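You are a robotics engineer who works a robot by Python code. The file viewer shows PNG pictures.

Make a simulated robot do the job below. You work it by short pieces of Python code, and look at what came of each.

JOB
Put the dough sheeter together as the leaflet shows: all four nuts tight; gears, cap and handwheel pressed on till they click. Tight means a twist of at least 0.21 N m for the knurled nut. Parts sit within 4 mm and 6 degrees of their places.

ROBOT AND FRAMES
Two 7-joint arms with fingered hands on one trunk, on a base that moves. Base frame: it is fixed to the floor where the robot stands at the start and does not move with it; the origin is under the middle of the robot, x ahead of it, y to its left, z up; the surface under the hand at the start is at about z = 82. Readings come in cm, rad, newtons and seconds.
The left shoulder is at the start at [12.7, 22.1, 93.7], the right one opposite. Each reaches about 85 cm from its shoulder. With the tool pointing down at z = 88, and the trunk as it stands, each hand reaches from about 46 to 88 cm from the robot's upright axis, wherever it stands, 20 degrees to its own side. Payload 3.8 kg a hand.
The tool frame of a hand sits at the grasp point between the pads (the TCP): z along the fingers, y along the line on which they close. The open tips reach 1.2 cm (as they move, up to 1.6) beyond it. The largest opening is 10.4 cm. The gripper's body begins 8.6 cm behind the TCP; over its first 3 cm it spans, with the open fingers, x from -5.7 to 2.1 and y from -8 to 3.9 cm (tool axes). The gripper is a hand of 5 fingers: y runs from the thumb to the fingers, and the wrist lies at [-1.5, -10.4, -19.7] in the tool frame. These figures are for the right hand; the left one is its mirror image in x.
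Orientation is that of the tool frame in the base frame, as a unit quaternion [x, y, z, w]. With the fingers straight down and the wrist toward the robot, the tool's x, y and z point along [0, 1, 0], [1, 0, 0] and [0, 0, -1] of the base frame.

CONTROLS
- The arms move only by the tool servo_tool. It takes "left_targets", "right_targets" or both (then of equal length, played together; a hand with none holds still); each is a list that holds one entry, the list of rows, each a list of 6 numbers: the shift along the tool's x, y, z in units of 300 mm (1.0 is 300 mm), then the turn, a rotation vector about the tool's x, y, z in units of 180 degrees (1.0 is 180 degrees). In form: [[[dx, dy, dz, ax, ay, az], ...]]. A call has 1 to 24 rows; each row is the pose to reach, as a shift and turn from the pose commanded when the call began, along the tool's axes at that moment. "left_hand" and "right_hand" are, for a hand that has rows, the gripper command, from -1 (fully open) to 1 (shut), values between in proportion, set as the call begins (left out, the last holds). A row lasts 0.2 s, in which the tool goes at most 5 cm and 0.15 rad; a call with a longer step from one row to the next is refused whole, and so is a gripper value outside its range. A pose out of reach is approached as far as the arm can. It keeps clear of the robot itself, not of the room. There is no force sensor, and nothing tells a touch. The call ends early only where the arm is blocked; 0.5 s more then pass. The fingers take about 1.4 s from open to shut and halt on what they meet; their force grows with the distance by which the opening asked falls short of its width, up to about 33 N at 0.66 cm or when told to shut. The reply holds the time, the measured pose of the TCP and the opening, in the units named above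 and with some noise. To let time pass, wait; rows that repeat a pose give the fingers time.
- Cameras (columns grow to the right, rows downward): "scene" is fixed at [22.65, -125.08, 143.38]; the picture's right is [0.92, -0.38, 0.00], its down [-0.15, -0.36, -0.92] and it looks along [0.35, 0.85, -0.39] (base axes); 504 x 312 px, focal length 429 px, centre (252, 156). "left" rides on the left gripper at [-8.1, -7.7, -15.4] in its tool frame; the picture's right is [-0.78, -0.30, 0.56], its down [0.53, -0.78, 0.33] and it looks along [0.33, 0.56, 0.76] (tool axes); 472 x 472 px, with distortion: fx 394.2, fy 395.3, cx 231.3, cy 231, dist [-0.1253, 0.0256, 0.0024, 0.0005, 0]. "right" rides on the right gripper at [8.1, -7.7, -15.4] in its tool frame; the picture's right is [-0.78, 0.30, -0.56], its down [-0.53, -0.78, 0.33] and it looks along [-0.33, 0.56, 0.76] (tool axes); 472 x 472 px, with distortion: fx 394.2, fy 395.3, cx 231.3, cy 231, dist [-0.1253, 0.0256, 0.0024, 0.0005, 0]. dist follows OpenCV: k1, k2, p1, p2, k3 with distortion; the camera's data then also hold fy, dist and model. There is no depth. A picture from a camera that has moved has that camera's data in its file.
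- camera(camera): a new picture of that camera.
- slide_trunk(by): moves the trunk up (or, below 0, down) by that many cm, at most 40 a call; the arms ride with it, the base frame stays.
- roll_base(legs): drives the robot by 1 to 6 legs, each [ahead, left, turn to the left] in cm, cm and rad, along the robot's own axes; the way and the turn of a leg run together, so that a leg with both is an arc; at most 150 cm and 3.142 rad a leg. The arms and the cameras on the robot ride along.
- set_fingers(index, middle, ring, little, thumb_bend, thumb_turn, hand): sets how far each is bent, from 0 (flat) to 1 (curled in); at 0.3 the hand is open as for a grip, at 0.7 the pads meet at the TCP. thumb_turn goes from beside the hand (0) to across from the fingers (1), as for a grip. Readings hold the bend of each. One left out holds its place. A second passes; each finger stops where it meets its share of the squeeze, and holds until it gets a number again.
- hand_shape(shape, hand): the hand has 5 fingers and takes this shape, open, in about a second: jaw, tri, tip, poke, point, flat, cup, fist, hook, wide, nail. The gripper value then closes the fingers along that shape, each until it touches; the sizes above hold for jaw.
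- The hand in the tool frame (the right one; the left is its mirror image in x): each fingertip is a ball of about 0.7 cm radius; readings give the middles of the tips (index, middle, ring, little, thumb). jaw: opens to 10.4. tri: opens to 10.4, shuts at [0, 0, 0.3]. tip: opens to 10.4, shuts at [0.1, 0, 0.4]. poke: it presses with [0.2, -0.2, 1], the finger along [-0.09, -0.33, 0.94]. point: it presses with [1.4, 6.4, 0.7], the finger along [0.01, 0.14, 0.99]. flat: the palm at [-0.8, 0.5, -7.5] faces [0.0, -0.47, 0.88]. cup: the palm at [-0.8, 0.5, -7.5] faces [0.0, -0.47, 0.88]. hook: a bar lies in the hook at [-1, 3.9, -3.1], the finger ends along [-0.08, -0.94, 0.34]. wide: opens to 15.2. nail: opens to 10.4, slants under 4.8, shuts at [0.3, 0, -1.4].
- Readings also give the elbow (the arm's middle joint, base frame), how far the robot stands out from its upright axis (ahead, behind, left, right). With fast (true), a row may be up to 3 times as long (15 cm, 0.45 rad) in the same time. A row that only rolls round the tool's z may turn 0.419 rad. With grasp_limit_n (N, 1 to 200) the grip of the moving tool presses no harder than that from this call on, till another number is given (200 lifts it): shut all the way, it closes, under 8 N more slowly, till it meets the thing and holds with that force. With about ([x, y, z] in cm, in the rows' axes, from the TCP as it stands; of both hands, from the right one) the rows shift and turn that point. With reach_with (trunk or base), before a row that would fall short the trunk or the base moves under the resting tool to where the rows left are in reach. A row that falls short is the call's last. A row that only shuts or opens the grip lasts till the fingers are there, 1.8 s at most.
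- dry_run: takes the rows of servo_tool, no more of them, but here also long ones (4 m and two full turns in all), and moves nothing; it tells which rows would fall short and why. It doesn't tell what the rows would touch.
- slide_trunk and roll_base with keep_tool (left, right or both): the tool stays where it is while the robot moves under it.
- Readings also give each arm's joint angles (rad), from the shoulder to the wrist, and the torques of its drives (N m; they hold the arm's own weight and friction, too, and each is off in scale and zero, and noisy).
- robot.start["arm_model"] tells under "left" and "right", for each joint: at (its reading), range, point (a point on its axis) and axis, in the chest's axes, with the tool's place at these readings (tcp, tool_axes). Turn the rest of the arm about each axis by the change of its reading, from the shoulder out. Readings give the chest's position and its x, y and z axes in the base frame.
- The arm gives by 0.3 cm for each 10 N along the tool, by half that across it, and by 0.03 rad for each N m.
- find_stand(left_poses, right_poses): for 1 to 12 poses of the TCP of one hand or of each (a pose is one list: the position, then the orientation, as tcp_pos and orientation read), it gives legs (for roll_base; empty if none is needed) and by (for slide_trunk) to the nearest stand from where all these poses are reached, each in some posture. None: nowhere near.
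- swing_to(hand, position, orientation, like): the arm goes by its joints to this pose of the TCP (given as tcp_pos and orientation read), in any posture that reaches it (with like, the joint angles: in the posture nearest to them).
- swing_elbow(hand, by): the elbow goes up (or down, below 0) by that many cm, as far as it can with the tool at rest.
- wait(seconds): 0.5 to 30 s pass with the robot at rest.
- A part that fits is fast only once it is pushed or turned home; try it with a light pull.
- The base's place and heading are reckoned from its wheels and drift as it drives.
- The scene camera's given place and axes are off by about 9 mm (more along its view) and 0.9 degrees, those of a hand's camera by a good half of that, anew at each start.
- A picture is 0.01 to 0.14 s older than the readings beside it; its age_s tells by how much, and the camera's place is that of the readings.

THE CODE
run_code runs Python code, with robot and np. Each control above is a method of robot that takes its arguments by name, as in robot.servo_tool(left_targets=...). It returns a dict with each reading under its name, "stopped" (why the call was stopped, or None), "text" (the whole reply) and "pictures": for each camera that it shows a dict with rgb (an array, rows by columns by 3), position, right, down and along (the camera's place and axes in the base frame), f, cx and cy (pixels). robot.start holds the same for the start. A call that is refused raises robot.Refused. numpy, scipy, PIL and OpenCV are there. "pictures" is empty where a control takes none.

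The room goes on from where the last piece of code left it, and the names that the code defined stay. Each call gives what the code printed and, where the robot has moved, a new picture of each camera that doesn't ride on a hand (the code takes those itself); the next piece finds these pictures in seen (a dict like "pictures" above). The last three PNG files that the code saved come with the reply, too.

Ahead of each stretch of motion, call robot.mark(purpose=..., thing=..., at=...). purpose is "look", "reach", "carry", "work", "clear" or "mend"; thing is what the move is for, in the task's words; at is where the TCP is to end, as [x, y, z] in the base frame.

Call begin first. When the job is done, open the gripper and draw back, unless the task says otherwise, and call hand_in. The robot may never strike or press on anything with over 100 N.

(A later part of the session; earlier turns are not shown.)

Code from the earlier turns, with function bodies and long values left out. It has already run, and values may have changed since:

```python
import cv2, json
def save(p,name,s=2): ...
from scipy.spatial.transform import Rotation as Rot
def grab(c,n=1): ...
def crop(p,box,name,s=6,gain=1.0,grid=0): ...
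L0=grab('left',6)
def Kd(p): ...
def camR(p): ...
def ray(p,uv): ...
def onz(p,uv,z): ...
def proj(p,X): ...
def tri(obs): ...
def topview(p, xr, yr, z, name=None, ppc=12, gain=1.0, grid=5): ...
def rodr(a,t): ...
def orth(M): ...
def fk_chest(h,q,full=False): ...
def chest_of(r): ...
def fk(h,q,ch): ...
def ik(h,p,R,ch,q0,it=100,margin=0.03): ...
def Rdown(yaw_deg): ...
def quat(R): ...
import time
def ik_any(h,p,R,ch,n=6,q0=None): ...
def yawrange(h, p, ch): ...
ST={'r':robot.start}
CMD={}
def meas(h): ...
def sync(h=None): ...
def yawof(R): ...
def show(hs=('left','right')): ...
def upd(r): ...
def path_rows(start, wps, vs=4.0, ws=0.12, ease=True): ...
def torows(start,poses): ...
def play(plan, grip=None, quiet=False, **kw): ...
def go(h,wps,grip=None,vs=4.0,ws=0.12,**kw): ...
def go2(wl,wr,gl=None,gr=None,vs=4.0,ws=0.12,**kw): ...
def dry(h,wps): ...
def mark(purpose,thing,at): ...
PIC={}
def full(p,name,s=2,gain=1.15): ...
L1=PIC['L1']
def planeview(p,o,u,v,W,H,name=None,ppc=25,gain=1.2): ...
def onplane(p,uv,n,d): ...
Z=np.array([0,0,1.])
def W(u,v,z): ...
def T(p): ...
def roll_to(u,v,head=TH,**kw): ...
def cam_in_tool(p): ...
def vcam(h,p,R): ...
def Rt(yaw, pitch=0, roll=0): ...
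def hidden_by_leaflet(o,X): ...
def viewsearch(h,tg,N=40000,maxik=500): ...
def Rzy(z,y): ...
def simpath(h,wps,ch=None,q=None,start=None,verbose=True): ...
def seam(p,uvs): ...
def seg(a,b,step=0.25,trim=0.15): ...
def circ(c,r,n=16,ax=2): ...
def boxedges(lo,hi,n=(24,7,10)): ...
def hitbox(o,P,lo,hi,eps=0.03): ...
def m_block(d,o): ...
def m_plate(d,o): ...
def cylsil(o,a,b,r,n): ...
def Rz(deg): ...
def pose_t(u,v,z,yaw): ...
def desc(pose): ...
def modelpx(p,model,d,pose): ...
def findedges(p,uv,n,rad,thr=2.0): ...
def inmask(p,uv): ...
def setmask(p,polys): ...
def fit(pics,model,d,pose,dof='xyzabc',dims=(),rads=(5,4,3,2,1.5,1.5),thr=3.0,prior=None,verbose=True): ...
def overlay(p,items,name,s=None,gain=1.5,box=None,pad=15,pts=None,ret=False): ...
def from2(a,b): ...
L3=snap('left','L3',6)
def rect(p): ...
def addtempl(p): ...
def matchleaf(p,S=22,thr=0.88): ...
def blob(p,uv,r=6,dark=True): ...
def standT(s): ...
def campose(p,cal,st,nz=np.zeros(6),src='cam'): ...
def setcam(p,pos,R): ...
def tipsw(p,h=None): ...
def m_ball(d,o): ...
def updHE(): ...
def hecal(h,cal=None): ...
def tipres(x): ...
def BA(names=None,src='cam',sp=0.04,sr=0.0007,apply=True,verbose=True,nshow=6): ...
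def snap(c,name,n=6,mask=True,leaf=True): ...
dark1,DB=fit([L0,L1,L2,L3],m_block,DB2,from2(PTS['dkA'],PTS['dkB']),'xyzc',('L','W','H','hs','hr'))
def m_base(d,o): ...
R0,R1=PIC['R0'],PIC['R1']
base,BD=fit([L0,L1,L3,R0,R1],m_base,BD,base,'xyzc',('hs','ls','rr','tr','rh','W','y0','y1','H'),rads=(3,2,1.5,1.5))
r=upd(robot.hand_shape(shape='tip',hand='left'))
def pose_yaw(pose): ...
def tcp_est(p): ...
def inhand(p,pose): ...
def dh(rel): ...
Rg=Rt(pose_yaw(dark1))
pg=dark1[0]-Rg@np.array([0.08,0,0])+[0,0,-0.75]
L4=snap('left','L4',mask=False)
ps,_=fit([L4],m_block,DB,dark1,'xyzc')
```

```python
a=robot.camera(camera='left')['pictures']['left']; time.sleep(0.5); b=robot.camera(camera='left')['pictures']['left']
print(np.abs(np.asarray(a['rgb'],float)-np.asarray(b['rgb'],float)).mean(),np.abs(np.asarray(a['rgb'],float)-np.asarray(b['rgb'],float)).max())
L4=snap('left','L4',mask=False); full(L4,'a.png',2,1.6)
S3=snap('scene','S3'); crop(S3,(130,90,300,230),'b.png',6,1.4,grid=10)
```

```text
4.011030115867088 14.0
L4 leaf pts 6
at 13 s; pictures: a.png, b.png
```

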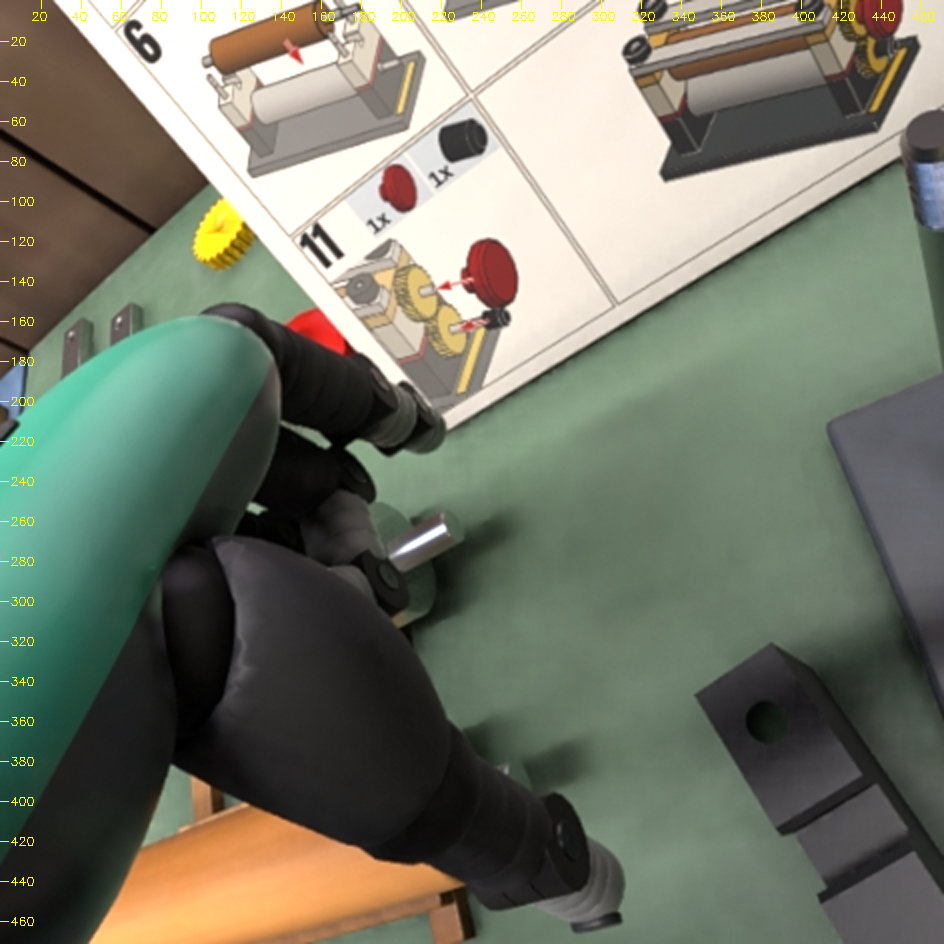

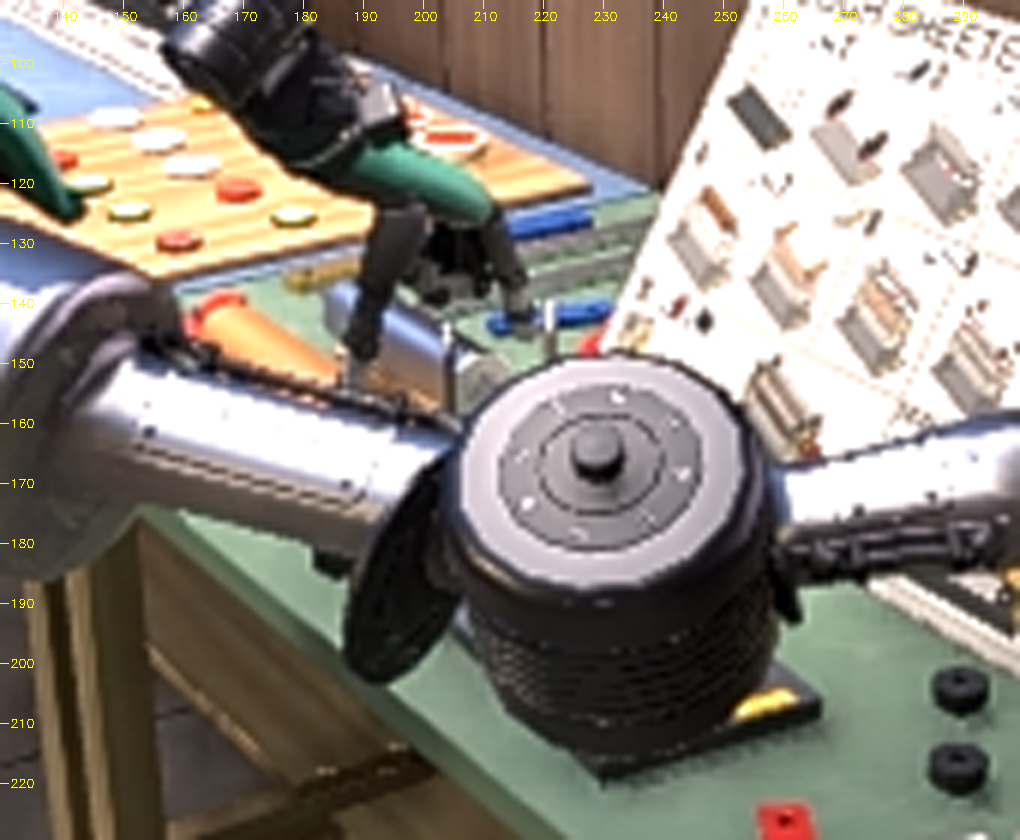

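```python
a=onz(L4,(383.3,360.5),86.91); c1=onz(L4,(348,346.5),86.91); c2=onz(L4,(386,321.5),86.91); e=onz(L4,(390,416),86.91)
print(T(a),T(c1),T(c2),T(e))
x=(c1-e)/np.linalg.norm(c1-e); ps=(a-2.8*x,np.c_[x,np.cross(Z,x),Z]); print(desc(ps))
ps,_=fit([L4],m_block,DB,ps,'xyc',rads=(8,6,4,3,2,1.5)); overlay(L4,[(m_block,DB,ps)],'b.png',gain=2)
dark1=ps
b2,_=fit([L4],m_base,BD,base,'xy',rads=(6,4,3,2))
```

```text
[ 55.75759829 -14.50313473  86.91      ] [ 56.92603717 -13.22363132  86.91      ] [ 57.29041584 -15.3154011   86.91      ] [ 53.52467071 -13.85466491  86.91      ]
uvz [ 53.   -15.01  86.91] yaw 10.51 zaxis [0. 0. 1.]
uvz [ 52.98 -15.    86.91] yaw 10.66 zaxis [0. 0. 1.] {} n 100 med 0.20 sd [0.006 0.005 0.002]
uvz [ 55.84 -30.47  83.63] yaw -6.08 zaxis [0. 0. 1.] {} n 44 med 0.17 sd [0.005 0.004]
at 13 s; pictures: b.png
```

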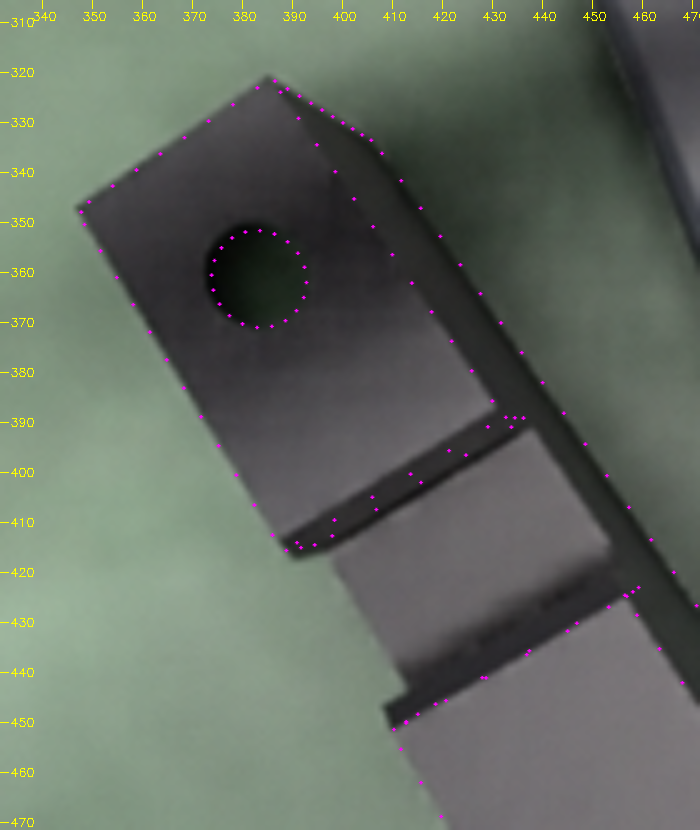

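```python
Rg=Rt(pose_yaw(dark1)); pg=dark1[0]-Rg@np.array([0.08,0,0])+[0,0,-0.75]
d=dry('left',[(pg+[0,0,3.5],Rg),(pg,Rg)])
if 'every row is in reach' in d['text']:
    mark('reach','dark bearing block',pg)
    go('left',[(pg+[0,0,3.5],Rg,3)])
    L5=snap('left','L5',mask=False); full(L5,'a.png',2,1.6)
    ps,_=fit([L5],m_block,DB,dark1,'xyzc'); print(dh(inhand(L5,ps))); overlay(L5,[(m_block,DB,ps)],'b.png',gain=2)
```

```text
every row is in reach
left 
NOTE ["left joints allow a turn about the tool's z of: [4.538, -1.396]"]
left p [55.14 -3.14 89.68] d [ 0.12 -0.17  0.02] drot [0.  0.  0.2] yaw 23.7 z [ 0.  0. -1.] w 10.4 q [ 1.8   0.7  -1.75  2.31  0.89 -1.6   1.83] elb [35.88, 25.41, 114.0]
t 14.4 stopped None
L5 leaf pts 5
uvz [ 53.07 -15.    86.84] yaw 10.70 zaxis [0. 0. 1.] {} n 172 med 0.16 sd [0.005 0.01  0.02  0.001]
pos [ 0.3  -0.04  2.74] x [-0.003  1.     0.001] z [-0.003  0.001 -1.   ]
at 14 s; pictures: scene, a.png, b.png
```

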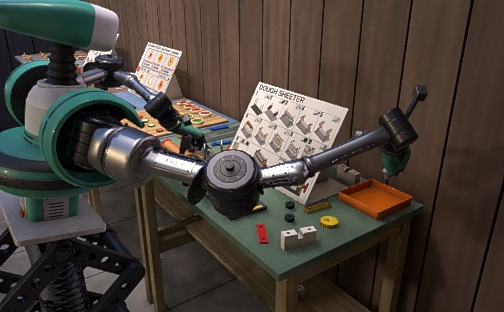

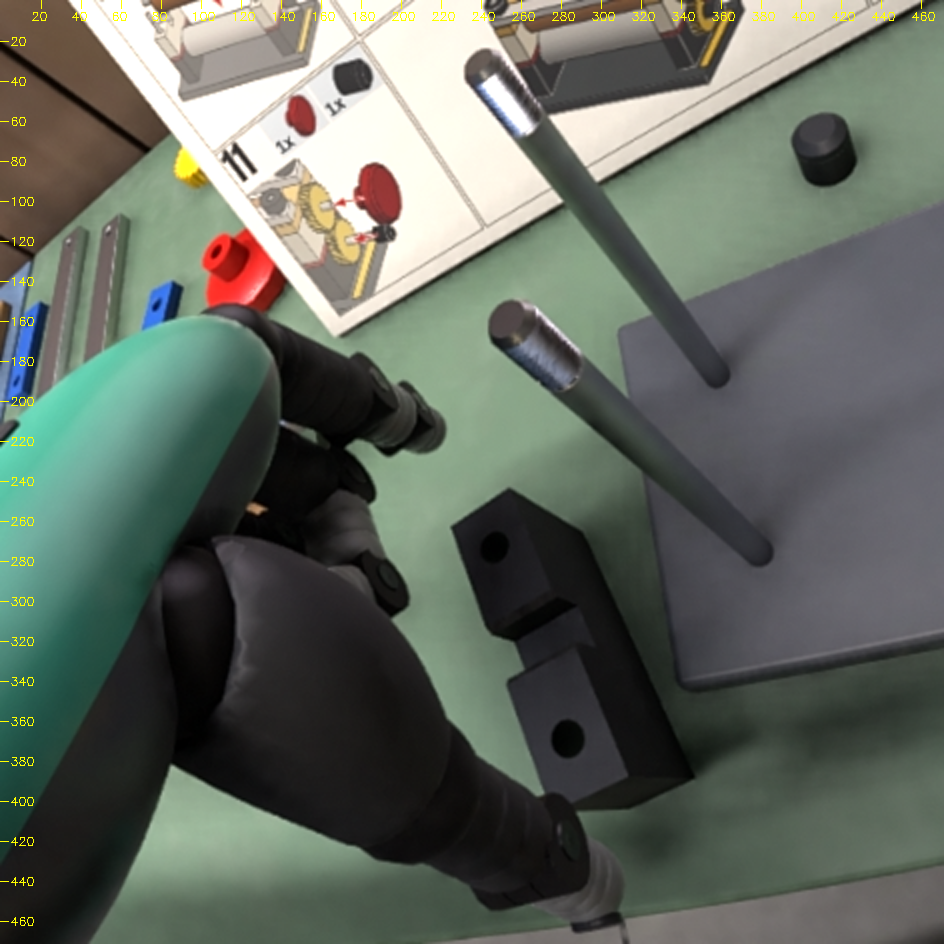

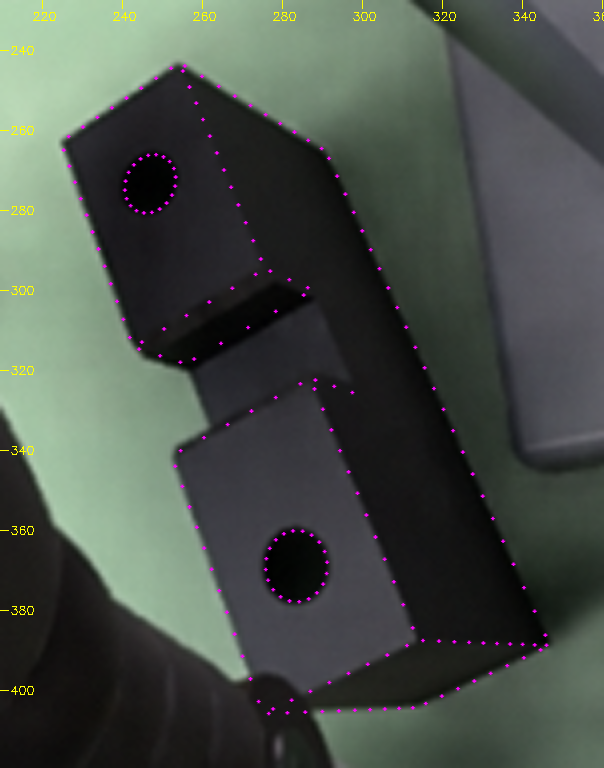

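```python
b2,BD2=fit([L5],m_base,BD,base,'xyzc',('rr','tr','rh'),rads=(6,4,3,2,1.5))
def rel(h,d=(0,0,0),w=(0,0,0)):
    p,R=CMD[h]; return (p+R@np.array(d,float)+np.array(w,float),R)
def gval(w): return float(np.clip(1-2*w/10.4,-1,1))
def grip(h,g,lim=None,n=1):
    kw={} if lim is None else dict(grasp_limit_n=lim)
    ok=play({h:[CMD[h]]*n},{h:g},**kw); print(ST['r'][h+'_fingertips'],ST['r'][h+'_bend']); return ok
go('left',[rel('left',(0.22,-0.04,3.5))],vs=1.8)
grip('left',1,15)
L6=snap('left','L6',mask=False); full(L6,'a.png',2,1.6)
ps,_=fit([L6],m_block,DB,ps,'xyzabc',rads=(8,6,4,3,2,1.5)); print(dh(inhand(L6,ps))); overlay(L6,[(m_block,DB,ps)],'b.png',gain=2)
```

```text
uvz [ 55.97 -30.48  83.46] yaw -6.19 zaxis [0. 0. 1.] {'rr': 0.391, 'tr': 0.293, 'rh': 13.469} n 218 med 0.08 sd [0.008 0.005 0.021 0.001 0.002 0.004 0.017]
NOTE ["left joints allow a turn about the tool's z of: [4.538, -1.222]"]
left p [54.88 -2.98 86.13] d [-0.01 -0.2  -0.03] drot [-0.1  0.1  0. ] yaw 23.5 z [-0. -0. -1.] w 10.4 q [ 1.75  0.7  -1.83  2.3   0.79 -1.55  1.87] elb [36.03, 25.55, 112.68]
t 15.4 stopped None
NOTE ["left joints allow a turn about the tool's z of: [4.538, -1.222]"]
left p [54.94 -2.99 86.26] d [ 0.05 -0.21  0.1 ] drot [0. 0. 0.] yaw 23.5 z [ 0.  0. -1.] w 8.12 q [ 1.75  0.7  -1.83  2.3   0.79 -1.56  1.87] elb [36.03, 25.55, 112.68]
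t 17.3 stopped None
[[0.04, 5.13, 0.54], [0.88, -0.18, -5.36], [2.38, -0.79, -6.13], [3.5, -0.79, -6.64], [0.01, -4.41, 0.27]] [0.35, 0.97, 0.99, 1.0, 0.44, 0.99]
L6 leaf pts 4
uvz [ 53.08 -14.85  86.87] yaw 10.65 zaxis [0.    0.004 1.   ] {} n 139 med 0.14 sd [0.011 0.015 0.025 0.002 0.003 0.002]
pos [ 0.12  0.06 -0.66] x [-0.001  1.     0.001] z [ 0.002  0.001 -1.   ]
at 17 s; pictures: scene, a.png, b.png
```

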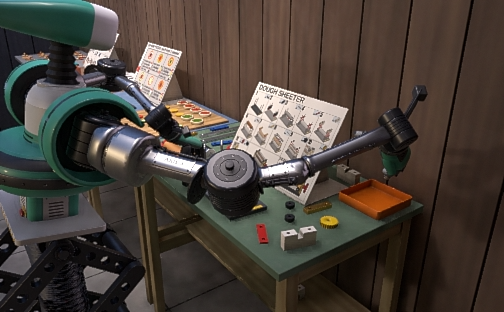

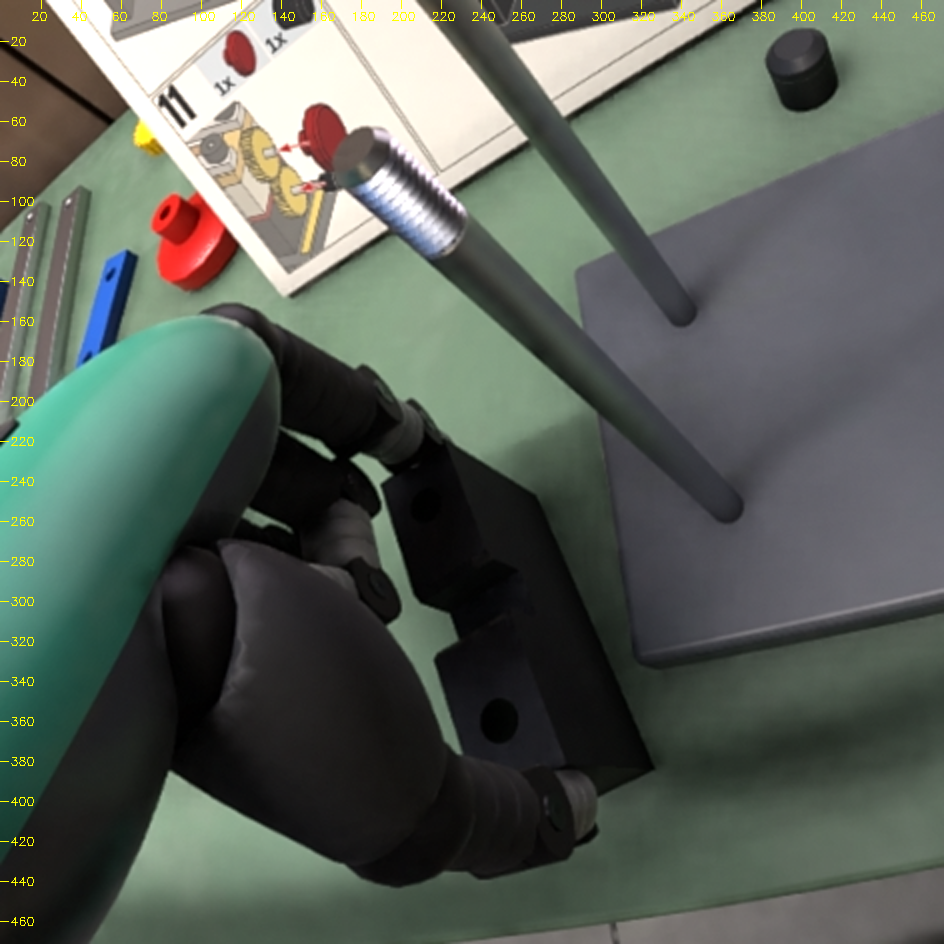

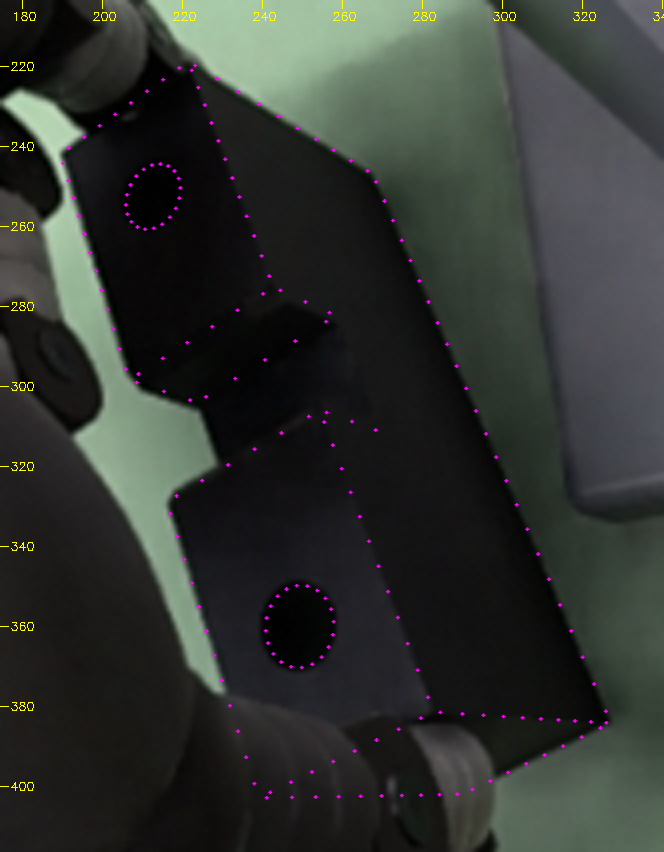

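```python
BD.update(rr=0.39,rh=13.42)
base=b2; held={'left':inhand(L6,ps)}
def seat(side,ztop,b=None):
    b=b or base
    return (b[0]+b[1]@np.array([0,side*BD['ls']/2,ztop]),b[1])
def tool_for(target,relp):
    R=target[1]@relp[1].T; return (target[0]-R@relp[0],R)
def cmd_for(p,cur,target):
    # command that moves a held part from its pose 'cur' (seen in picture p) to 'target'
    h=p['cam']; pc,Rc=p['cmd'][h]; t,R=tcp_est(p)
    dR=target[1]@cur[1].T; t2=target[0]+dR@(t-cur[0])
    return (pc+(t2-t),dR@Rc)
def err(cur,target):
    d=target[1].T@(cur[0]-target[0]); r=np.degrees(Rot.from_matrix(target[1].T@cur[1]).as_rotvec()); return 'err xyz %s rot %s'%(d.round(3),r.round(2))
tgt=seat(1,BD['rh']+DB['H']+2.8); c=cmd_for(L6,ps,tgt)
mark('carry','dark bearing block',cmd_for(L6,ps,seat(1,DB['H']))[0])
p0,R0_=CMD['left']; up=(np.r_[p0[:2],c[0][2]-1.5],Rt(0))
simpath('left',[up,c])
go('left',[(p0+[0,0,1.5],R0_),up,c],vs=3.5)
def lookfit(h,name,model,d,bd=None,bdof='xyzc',dof='xyzabc',rads=(6,4,3,2,1.5,1.5),mask=None,gain=1.8,prior=None,bprior=None):
    global base
    p=snap(h,name,mask=False)
    if mask: setmask(p,mask)
    t,R=tcp_est(p); ps=(t+R@held[h][0],R@held[h][1])
    ps,_=fit([p],model,d,ps,dof,rads=rads,prior=prior); held[h]=inhand(p,ps); print(' in hand',dh(held[h]))
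    # hide the rods behind the part
    q=dict(p); uv,_,_=modelpx(p,model,d,ps); m=p['mask'].copy(); cv2.fillConvexPoly(m,cv2.convexHull(uv.astype(np.int32)),1); q['mask']=cv2.dilate(m,np.ones((7,7),np.uint8))
    b,_=fit([q],m_base,bd or BD,base,bdof,rads=rads,prior=bprior)
    overlay(p,[(model,d,ps)],'a.png',gain=gain); overlay(q,[(m_base,bd or BD,b)],'b.png',gain=gain,box=(140,100,472,472),s=3)
    return p,ps,b
ML=[[(0,212),(30,183),(75,160),(105,150),(125,151),(160,166),(195,180),(222,210),(220,219),(195,236),(188,250),(200,300),(200,320),(226,372),(260,378),(296,380),(302,420),(280,434),(190,445),(84,386),(45,472),(0,472)]]
L7,ps,b=lookfit('left','L7',m_block,DB,mask=ML)
print(err(ps,seat(1,BD['rh']+DB['H'],b)))
```

```text
sim worst 0.0000 q [ 2.02  0.59 -1.53  2.08  1.24 -1.52  1.39]
NOTE ["left joints allow a turn about the tool's z of: [3.665, -2.443]"]
left p [ 60.02  -7.92 103.82] d [-0.02  0.02  0.13] drot [-0.1  0.3  0. ] yaw 6.6 z [-0.  0. -1.] w 7.79 q [ 2.    0.58 -1.5   2.07  1.24 -1.53  1.38] elb [37.48, 22.66, 119.93]
t 19.7 stopped None
L7 leaf pts 29
uvz [ 56.96 -20.97 104.41] yaw -7.08 zaxis [-0.017  0.016  1.   ] {} n 133 med 0.12 sd [0.011 0.015 0.029 0.002 0.003 0.002]
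 in hand pos [ 0.12  0.1  -0.7 ] x [-0.013  1.    -0.022] z [ 0.015 -0.021 -1.   ]
uvz [ 55.82 -30.39  83.59] yaw -6.15 zaxis [0. 0. 1.] {} n 184 med 0.09 sd [0.011 0.011 0.033 0.001]
err xyz [ 0.126 -0.008  2.678] rot [-0.82 -1.06 -0.93]
at 20 s; pictures: scene, a.png, b.png
```

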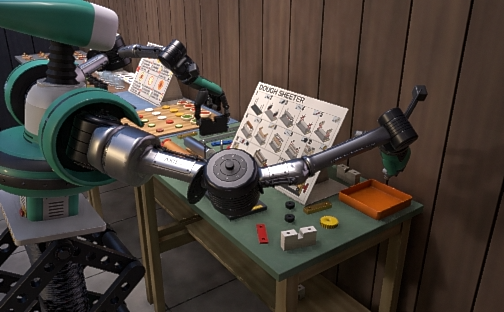

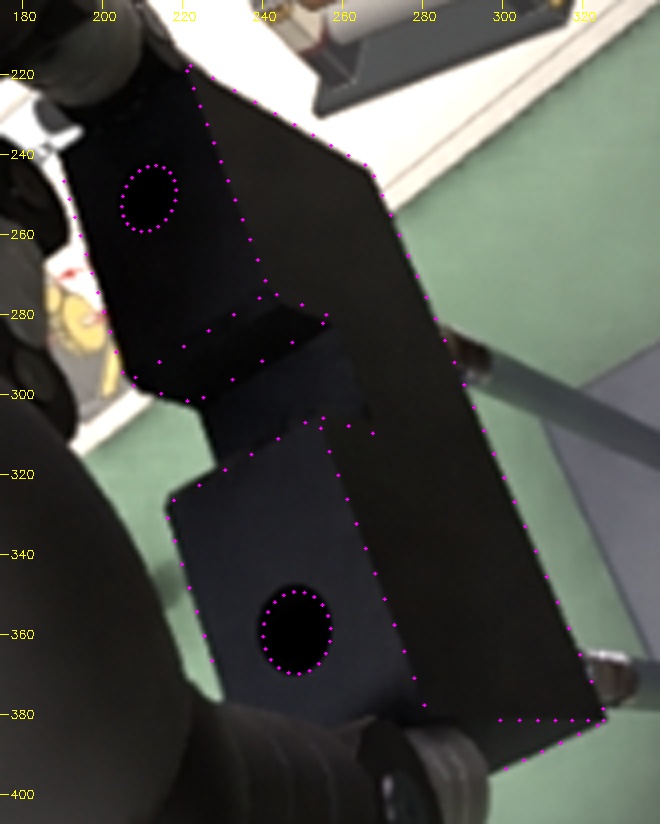

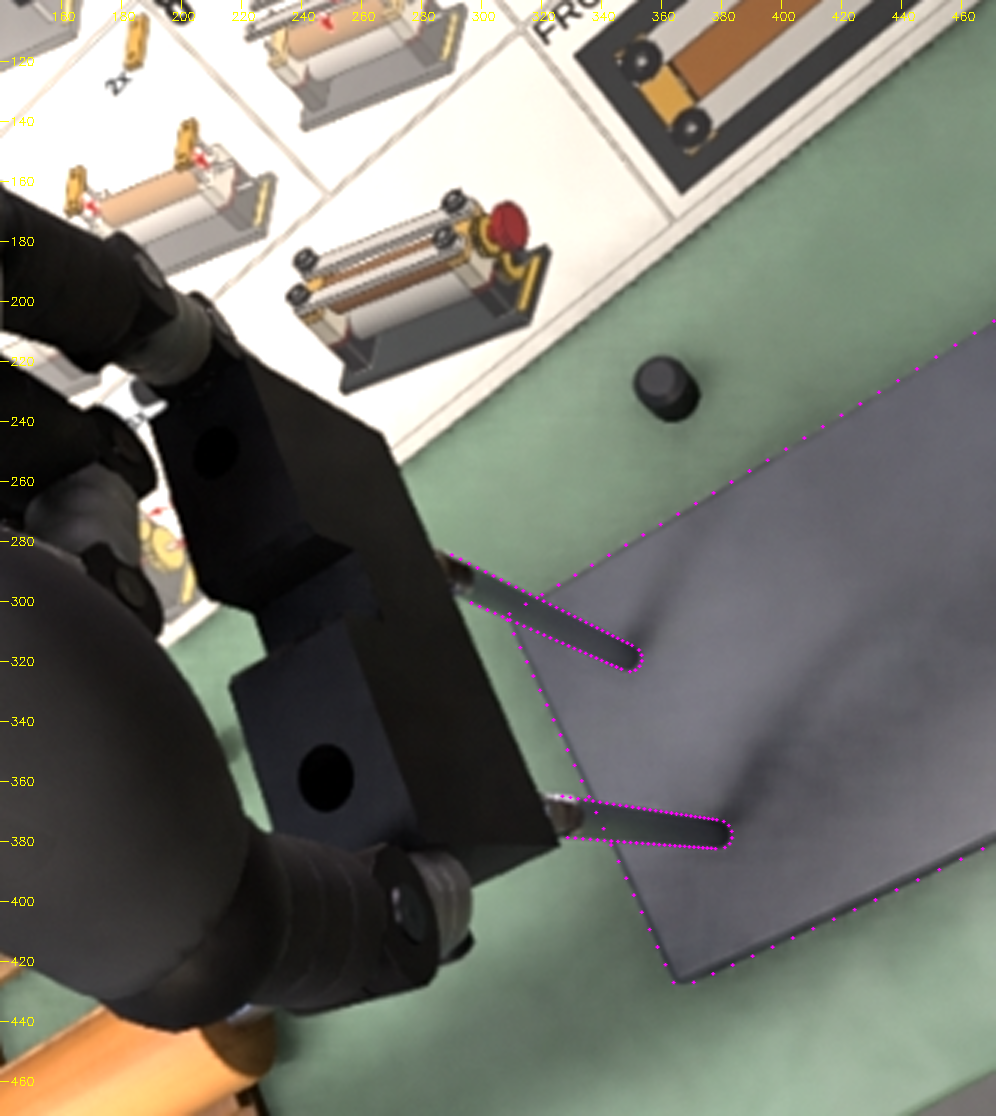

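```python
def holeerr(ps,d,side,b):
    out=[]
    for s in (1,-1):
        hb=ps[0]+ps[1]@np.array([s*d['hs']/2,0,-d['H']]); out.append(b[1].T@(hb-b[0]))
    out.sort(key=lambda a:-a[0])
    return np.array([o-[s*BD['hs']/2,side*BD['ls']/2,BD['rh']] for o,s in zip(out,(1,-1))]).round(3)
print(holeerr(ps,DB,1,b), ST['r']['left_fingertips'])
for dims in [('W',),('W','hr'),('W','H','hr'),('W','L','hr')]:
    p2,d2=fit([L7],m_block,DB,ps,'xyzabc',dims,rads=(2,1.5,1.5)); print(holeerr(p2,d2,1,b).tolist())
p2,d2=fit([L5],m_block,DB,dark1,'xyzabc',('W','H','hr','L'),rads=(3,2,1.5,1.5))
q=dict(L7); q['rgb']=255*(np.clip(L7['rgb'],0,255)/255)**0.5
overlay(q,[(m_block,DB,ps)],'a.png',gain=1.6)
```

```text
[[ 0.212 -0.122  2.731]
 [ 0.214 -0.032  2.627]] [[-0.06, 5.03, 0.43], [0.88, -0.27, -5.83], [2.45, -0.45, -6.63], [3.61, -0.5, -7.01], [0.04, -4.22, 0.34]]
uvz [ 56.96 -20.97 104.4 ] yaw -7.08 zaxis [-0.017  0.016  1.   ] {'W': 2.201} n 132 med 0.13 sd [0.012 0.022 0.039 0.002 0.003 0.002 0.012]
[[0.213, -0.12, 2.725], [0.214, -0.029, 2.622]]
uvz [ 56.99 -20.99 104.44] yaw -6.89 zaxis [-0.008  0.015  1.   ] {'W': 2.192, 'hr': 0.462} n 137 med 0.10 sd [0.01  0.019 0.034 0.002 0.002 0.001 0.01  0.005]
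[[0.198, -0.127, 2.74], [0.198, -0.055, 2.685]]
uvz [ 56.99 -20.99 104.45] yaw -7.04 zaxis [-0.014  0.007  1.   ] {'W': 2.183, 'H': 4.849, 'hr': 0.461} n 136 med 0.08 sd [0.01  0.017 0.031 0.006 0.003 0.002 0.012 0.083 0.005]
[[0.227, -0.095, 2.629], [0.228, -0.008, 2.545]]
uvz [ 56.96 -21.02 104.5 ] yaw -6.86 zaxis [-0.006  0.014  1.   ] {'W': 2.183, 'L': 8.356, 'hr': 0.46} n 137 med 0.09 sd [0.018 0.033 0.056 0.002 0.003 0.001 0.013 0.034 0.005]
[[0.166, -0.15, 2.791], [0.166, -0.081, 2.748]]
uvz [ 53.07 -15.    86.85] yaw 10.63 zaxis [-0.002 -0.006  1.   ] {'W': 2.19, 'H': 4.851, 'hr': 0.454, 'L': 8.39} n 172 med 0.08 sd [0.009 0.025 0.046 0.006 0.002 0.002 0.009 0.086 0.004 0.023]
at 20 s; pictures: a.png
```

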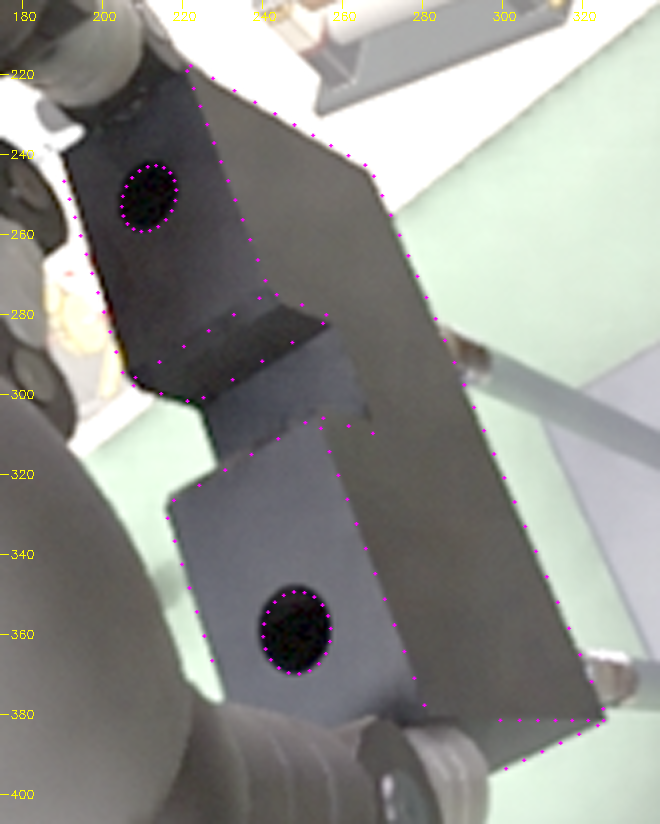

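```python
DB.update(hr=0.46,H=4.8); BD.update(rr=0.395)
ps,_=fit([L7],m_block,DB,ps,'xyzabc',rads=(2,1.5,1.5),thr=1.5); held['left']=inhand(L7,ps); print(holeerr(ps,DB,1,b)); base=b
go('left',[cmd_for(L7,ps,seat(1,BD['rh']+DB['H']+0.4,b))],vs=1.5)
L8,ps,b=lookfit('left','L8',m_block,DB,mask=ML,rads=(3,2,1.5,1.5))
print(err(ps,seat(1,BD['rh']+DB['H'],b))); print(holeerr(ps,DB,1,b))
```

```text
uvz [ 57.   -20.98 104.42] yaw -6.99 zaxis [-0.012  0.01   1.   ] {} n 141 med 0.09 sd [0.009 0.013 0.025 0.002 0.002 0.001]
[[ 0.222 -0.093  2.648]
 [ 0.223 -0.012  2.576]]
NOTE ["left joints allow a turn about the tool's z of: [3.84, -2.269]"]
left p [ 59.93  -7.99 101.4 ] d [ 0.06 -0.05 -0.08] drot [ 0.2  0.1 -0.1] yaw 7.4 z [-0.02  0.01 -1.  ] w 7.79 q [ 2.    0.58 -1.56  2.08  1.21 -1.52  1.42] elb [37.83, 22.81, 119.72]
t 20.6 stopped None
L8 leaf pts 24
uvz [ 56.94 -21.   102.17] yaw -6.15 zaxis [-0.003 -0.002  1.   ] {} n 135 med 0.08 sd [0.008 0.014 0.024 0.002 0.002 0.001]
 in hand pos [ 0.12  0.14 -0.71] x [-0.012  1.    -0.016] z [ 0.01  -0.016 -1.   ]
uvz [ 55.9  -30.35  83.55] yaw -6.24 zaxis [0. 0. 1.] {} n 162 med 0.11 sd [0.013 0.013 0.034 0.001]
err xyz [ 0.015 -0.092  0.397] rot [ 0.14 -0.14  0.09]
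[[ 0.027 -0.076  0.404]
 [ 0.027 -0.085  0.391]]
at 21 s; pictures: scene, a.png, b.png
```

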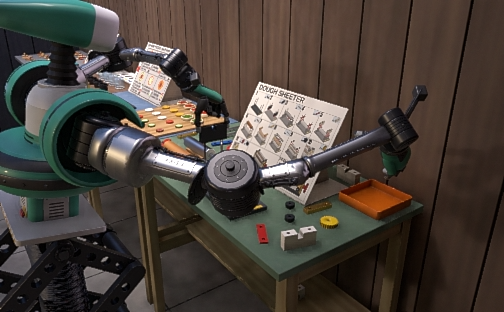

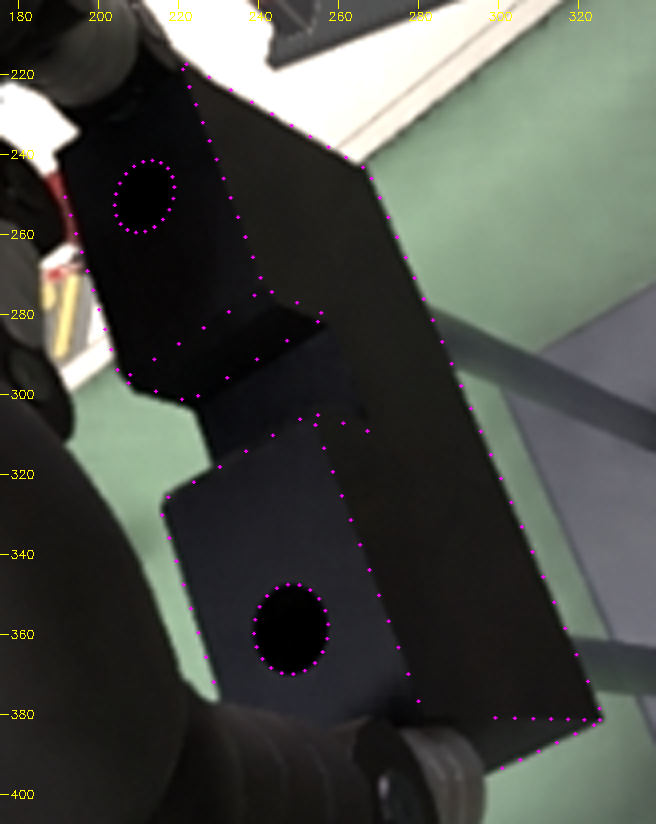

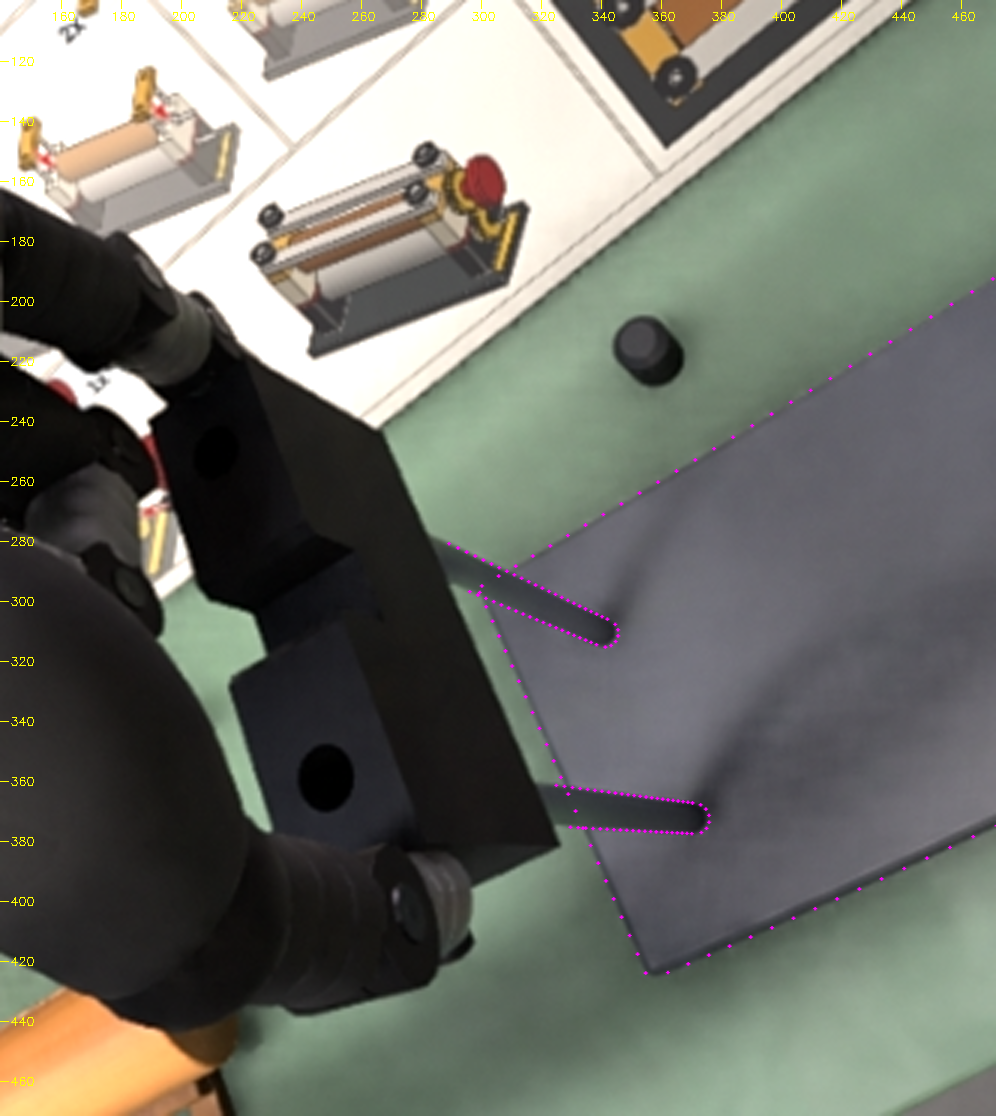

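```python
c0=cmd_for(L8,ps,seat(1,BD['rh']+DB['H']+0.2,b)); 
go('left',[(c0[0],c0[1],0.4),(c0[0]-[0,0,1.0],c0[1],0.35)])
L9,ps,b=lookfit('left','L9',m_block,DB,mask=ML,rads=(6,4,3,2,1.5))
print(err(ps,seat(1,BD['rh']+DB['H'],b))); print(holeerr(ps,DB,1,b))
```

```text
NOTE ["left joints allow a turn about the tool's z of: [3.84, -2.269]"]
left p [ 59.87  -7.97 100.17] d [ 0.03 -0.11 -0.11] drot [ 0.2  0.  -0.1] yaw 7.3 z [-0.02  0.01 -1.  ] w 8.3 q [ 1.97  0.58 -1.57  2.1   1.18 -1.5   1.43] elb [37.7, 22.84, 119.03]
t 21.9 stopped None
L9 leaf pts 24
uvz [ 57.07 -20.85 100.82] yaw -5.44 zaxis [0.005 0.001 1.   ] {} n 140 med 0.11 sd [0.008 0.015 0.026 0.002 0.002 0.001]
 in hand pos [ 0.11  0.24 -0.62] x [ 0.001  1.    -0.007] z [ 0.011 -0.007 -1.   ]
uvz [ 56.02 -30.31  83.59] yaw -6.13 zaxis [0. 0. 1.] {} n 138 med 0.14 sd [0.013 0.013 0.032 0.002]
err xyz [ 0.039  0.022 -0.987] rot [-0.09  0.27  0.7 ]
[[ 0.016  0.049 -1.   ]
 [ 0.016 -0.019 -0.974]]
at 22 s; pictures: scene, a.png, b.png
```

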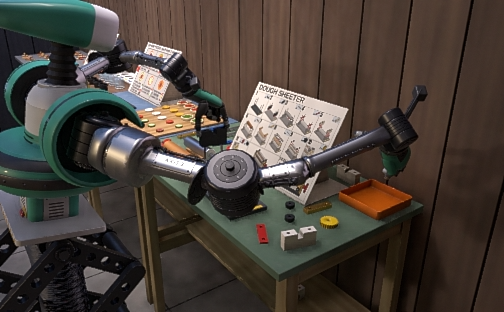

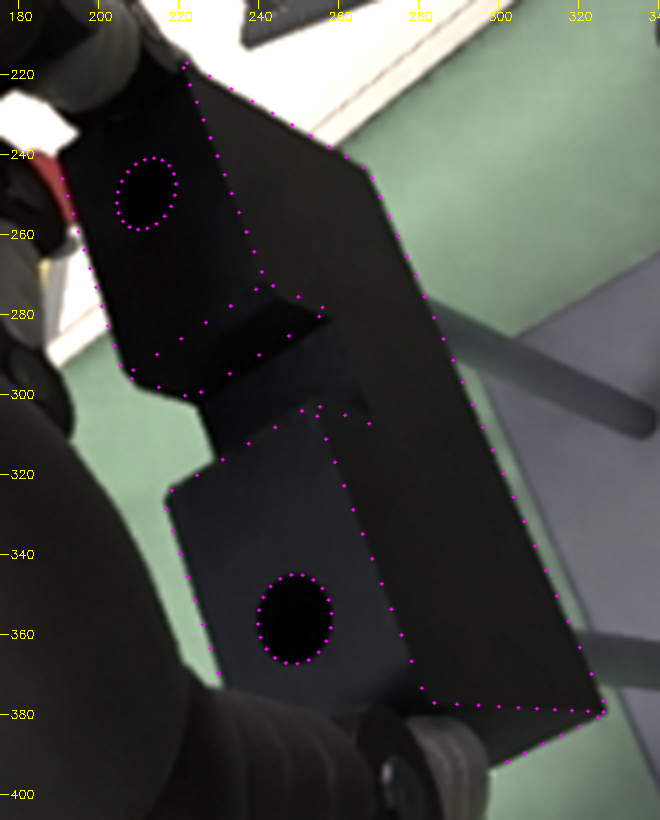

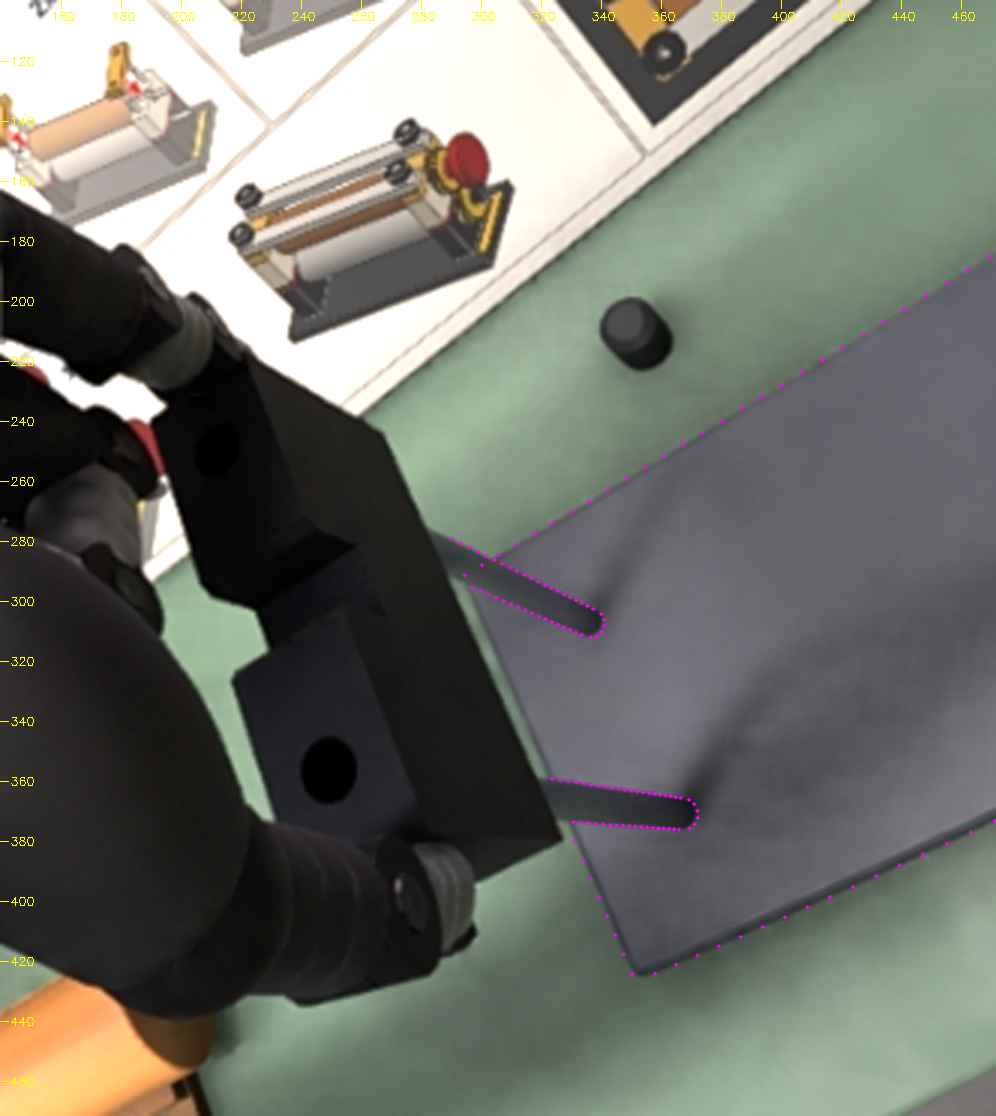

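```python
def pivot(c,roll,pt=(0,0,0.38),dz=0):
    p,R=c; R2=R@Rot.from_euler('y',roll,degrees=True).as_matrix(); pt=np.array(pt,float)
    return (p+R@pt-R2@pt+[0,0,dz],R2)
c=CMD['left']; D=ps[0][2]-(b[0][2]+DB['H'])-0.05; print(D)
wps=[(c[0]-[0,0,2.2],c[1],1.1)]+[pivot(c,-28*s,dz=-2.2-3.0*s)+(1.0,) for s in (0.2,0.4,0.6,0.8,1.0)]+[pivot(c,-28,dz=-D+1.0)+(1.3,),pivot(c,-28,dz=-D)+(0.5,)]
d=dry('left',wps); simpath('left',wps)
if 'every row is in reach' in d['text']:
    go('left',wps[:6],grip=1,grasp_limit_n=7)
    L10=snap('left','L10',mask=False); full(L10,'a.png',2,1.8)
    exp=(ps[0]-[0,0,5.2],ps[1]); p2,_=fit([L10],m_block,DB,exp,'xyzabc',rads=(6,4,3,2,1.5),thr=1.5); overlay(L10,[(m_block,DB,p2),(m_base,BD,b)],'b.png',gain=2,box=(140,100,472,472),s=3)
```

```text
12.383236039420222
every row is in reach
left 
sim worst 0.0003 q [ 1.56  0.9  -1.66  2.21  0.77 -0.9   1.63]
NOTE ["left joints allow a turn about the tool's z of: [0.698, -1.92]"]
left p [59.53 -7.56 95.15] d [-0.29  0.12  0.11] drot [ 0.1 -0.1 -0.5] yaw 6.9 z [ 0.04 -0.46 -0.89] w 8.14 q [ 1.7   0.93 -1.56  2.25  1.   -0.99  1.56] elb [31.01, 29.31, 112.1]
t 23.9 stopped None
L10 leaf pts 21
uvz [ 56.96 -20.75  95.82] yaw -6.15 zaxis [0.025 0.034 0.999] {} n 142 med 0.13 sd [0.015 0.004 0.033 0.005 0.005 0.001]
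at 24 s; pictures: scene, a.png, b.png
```

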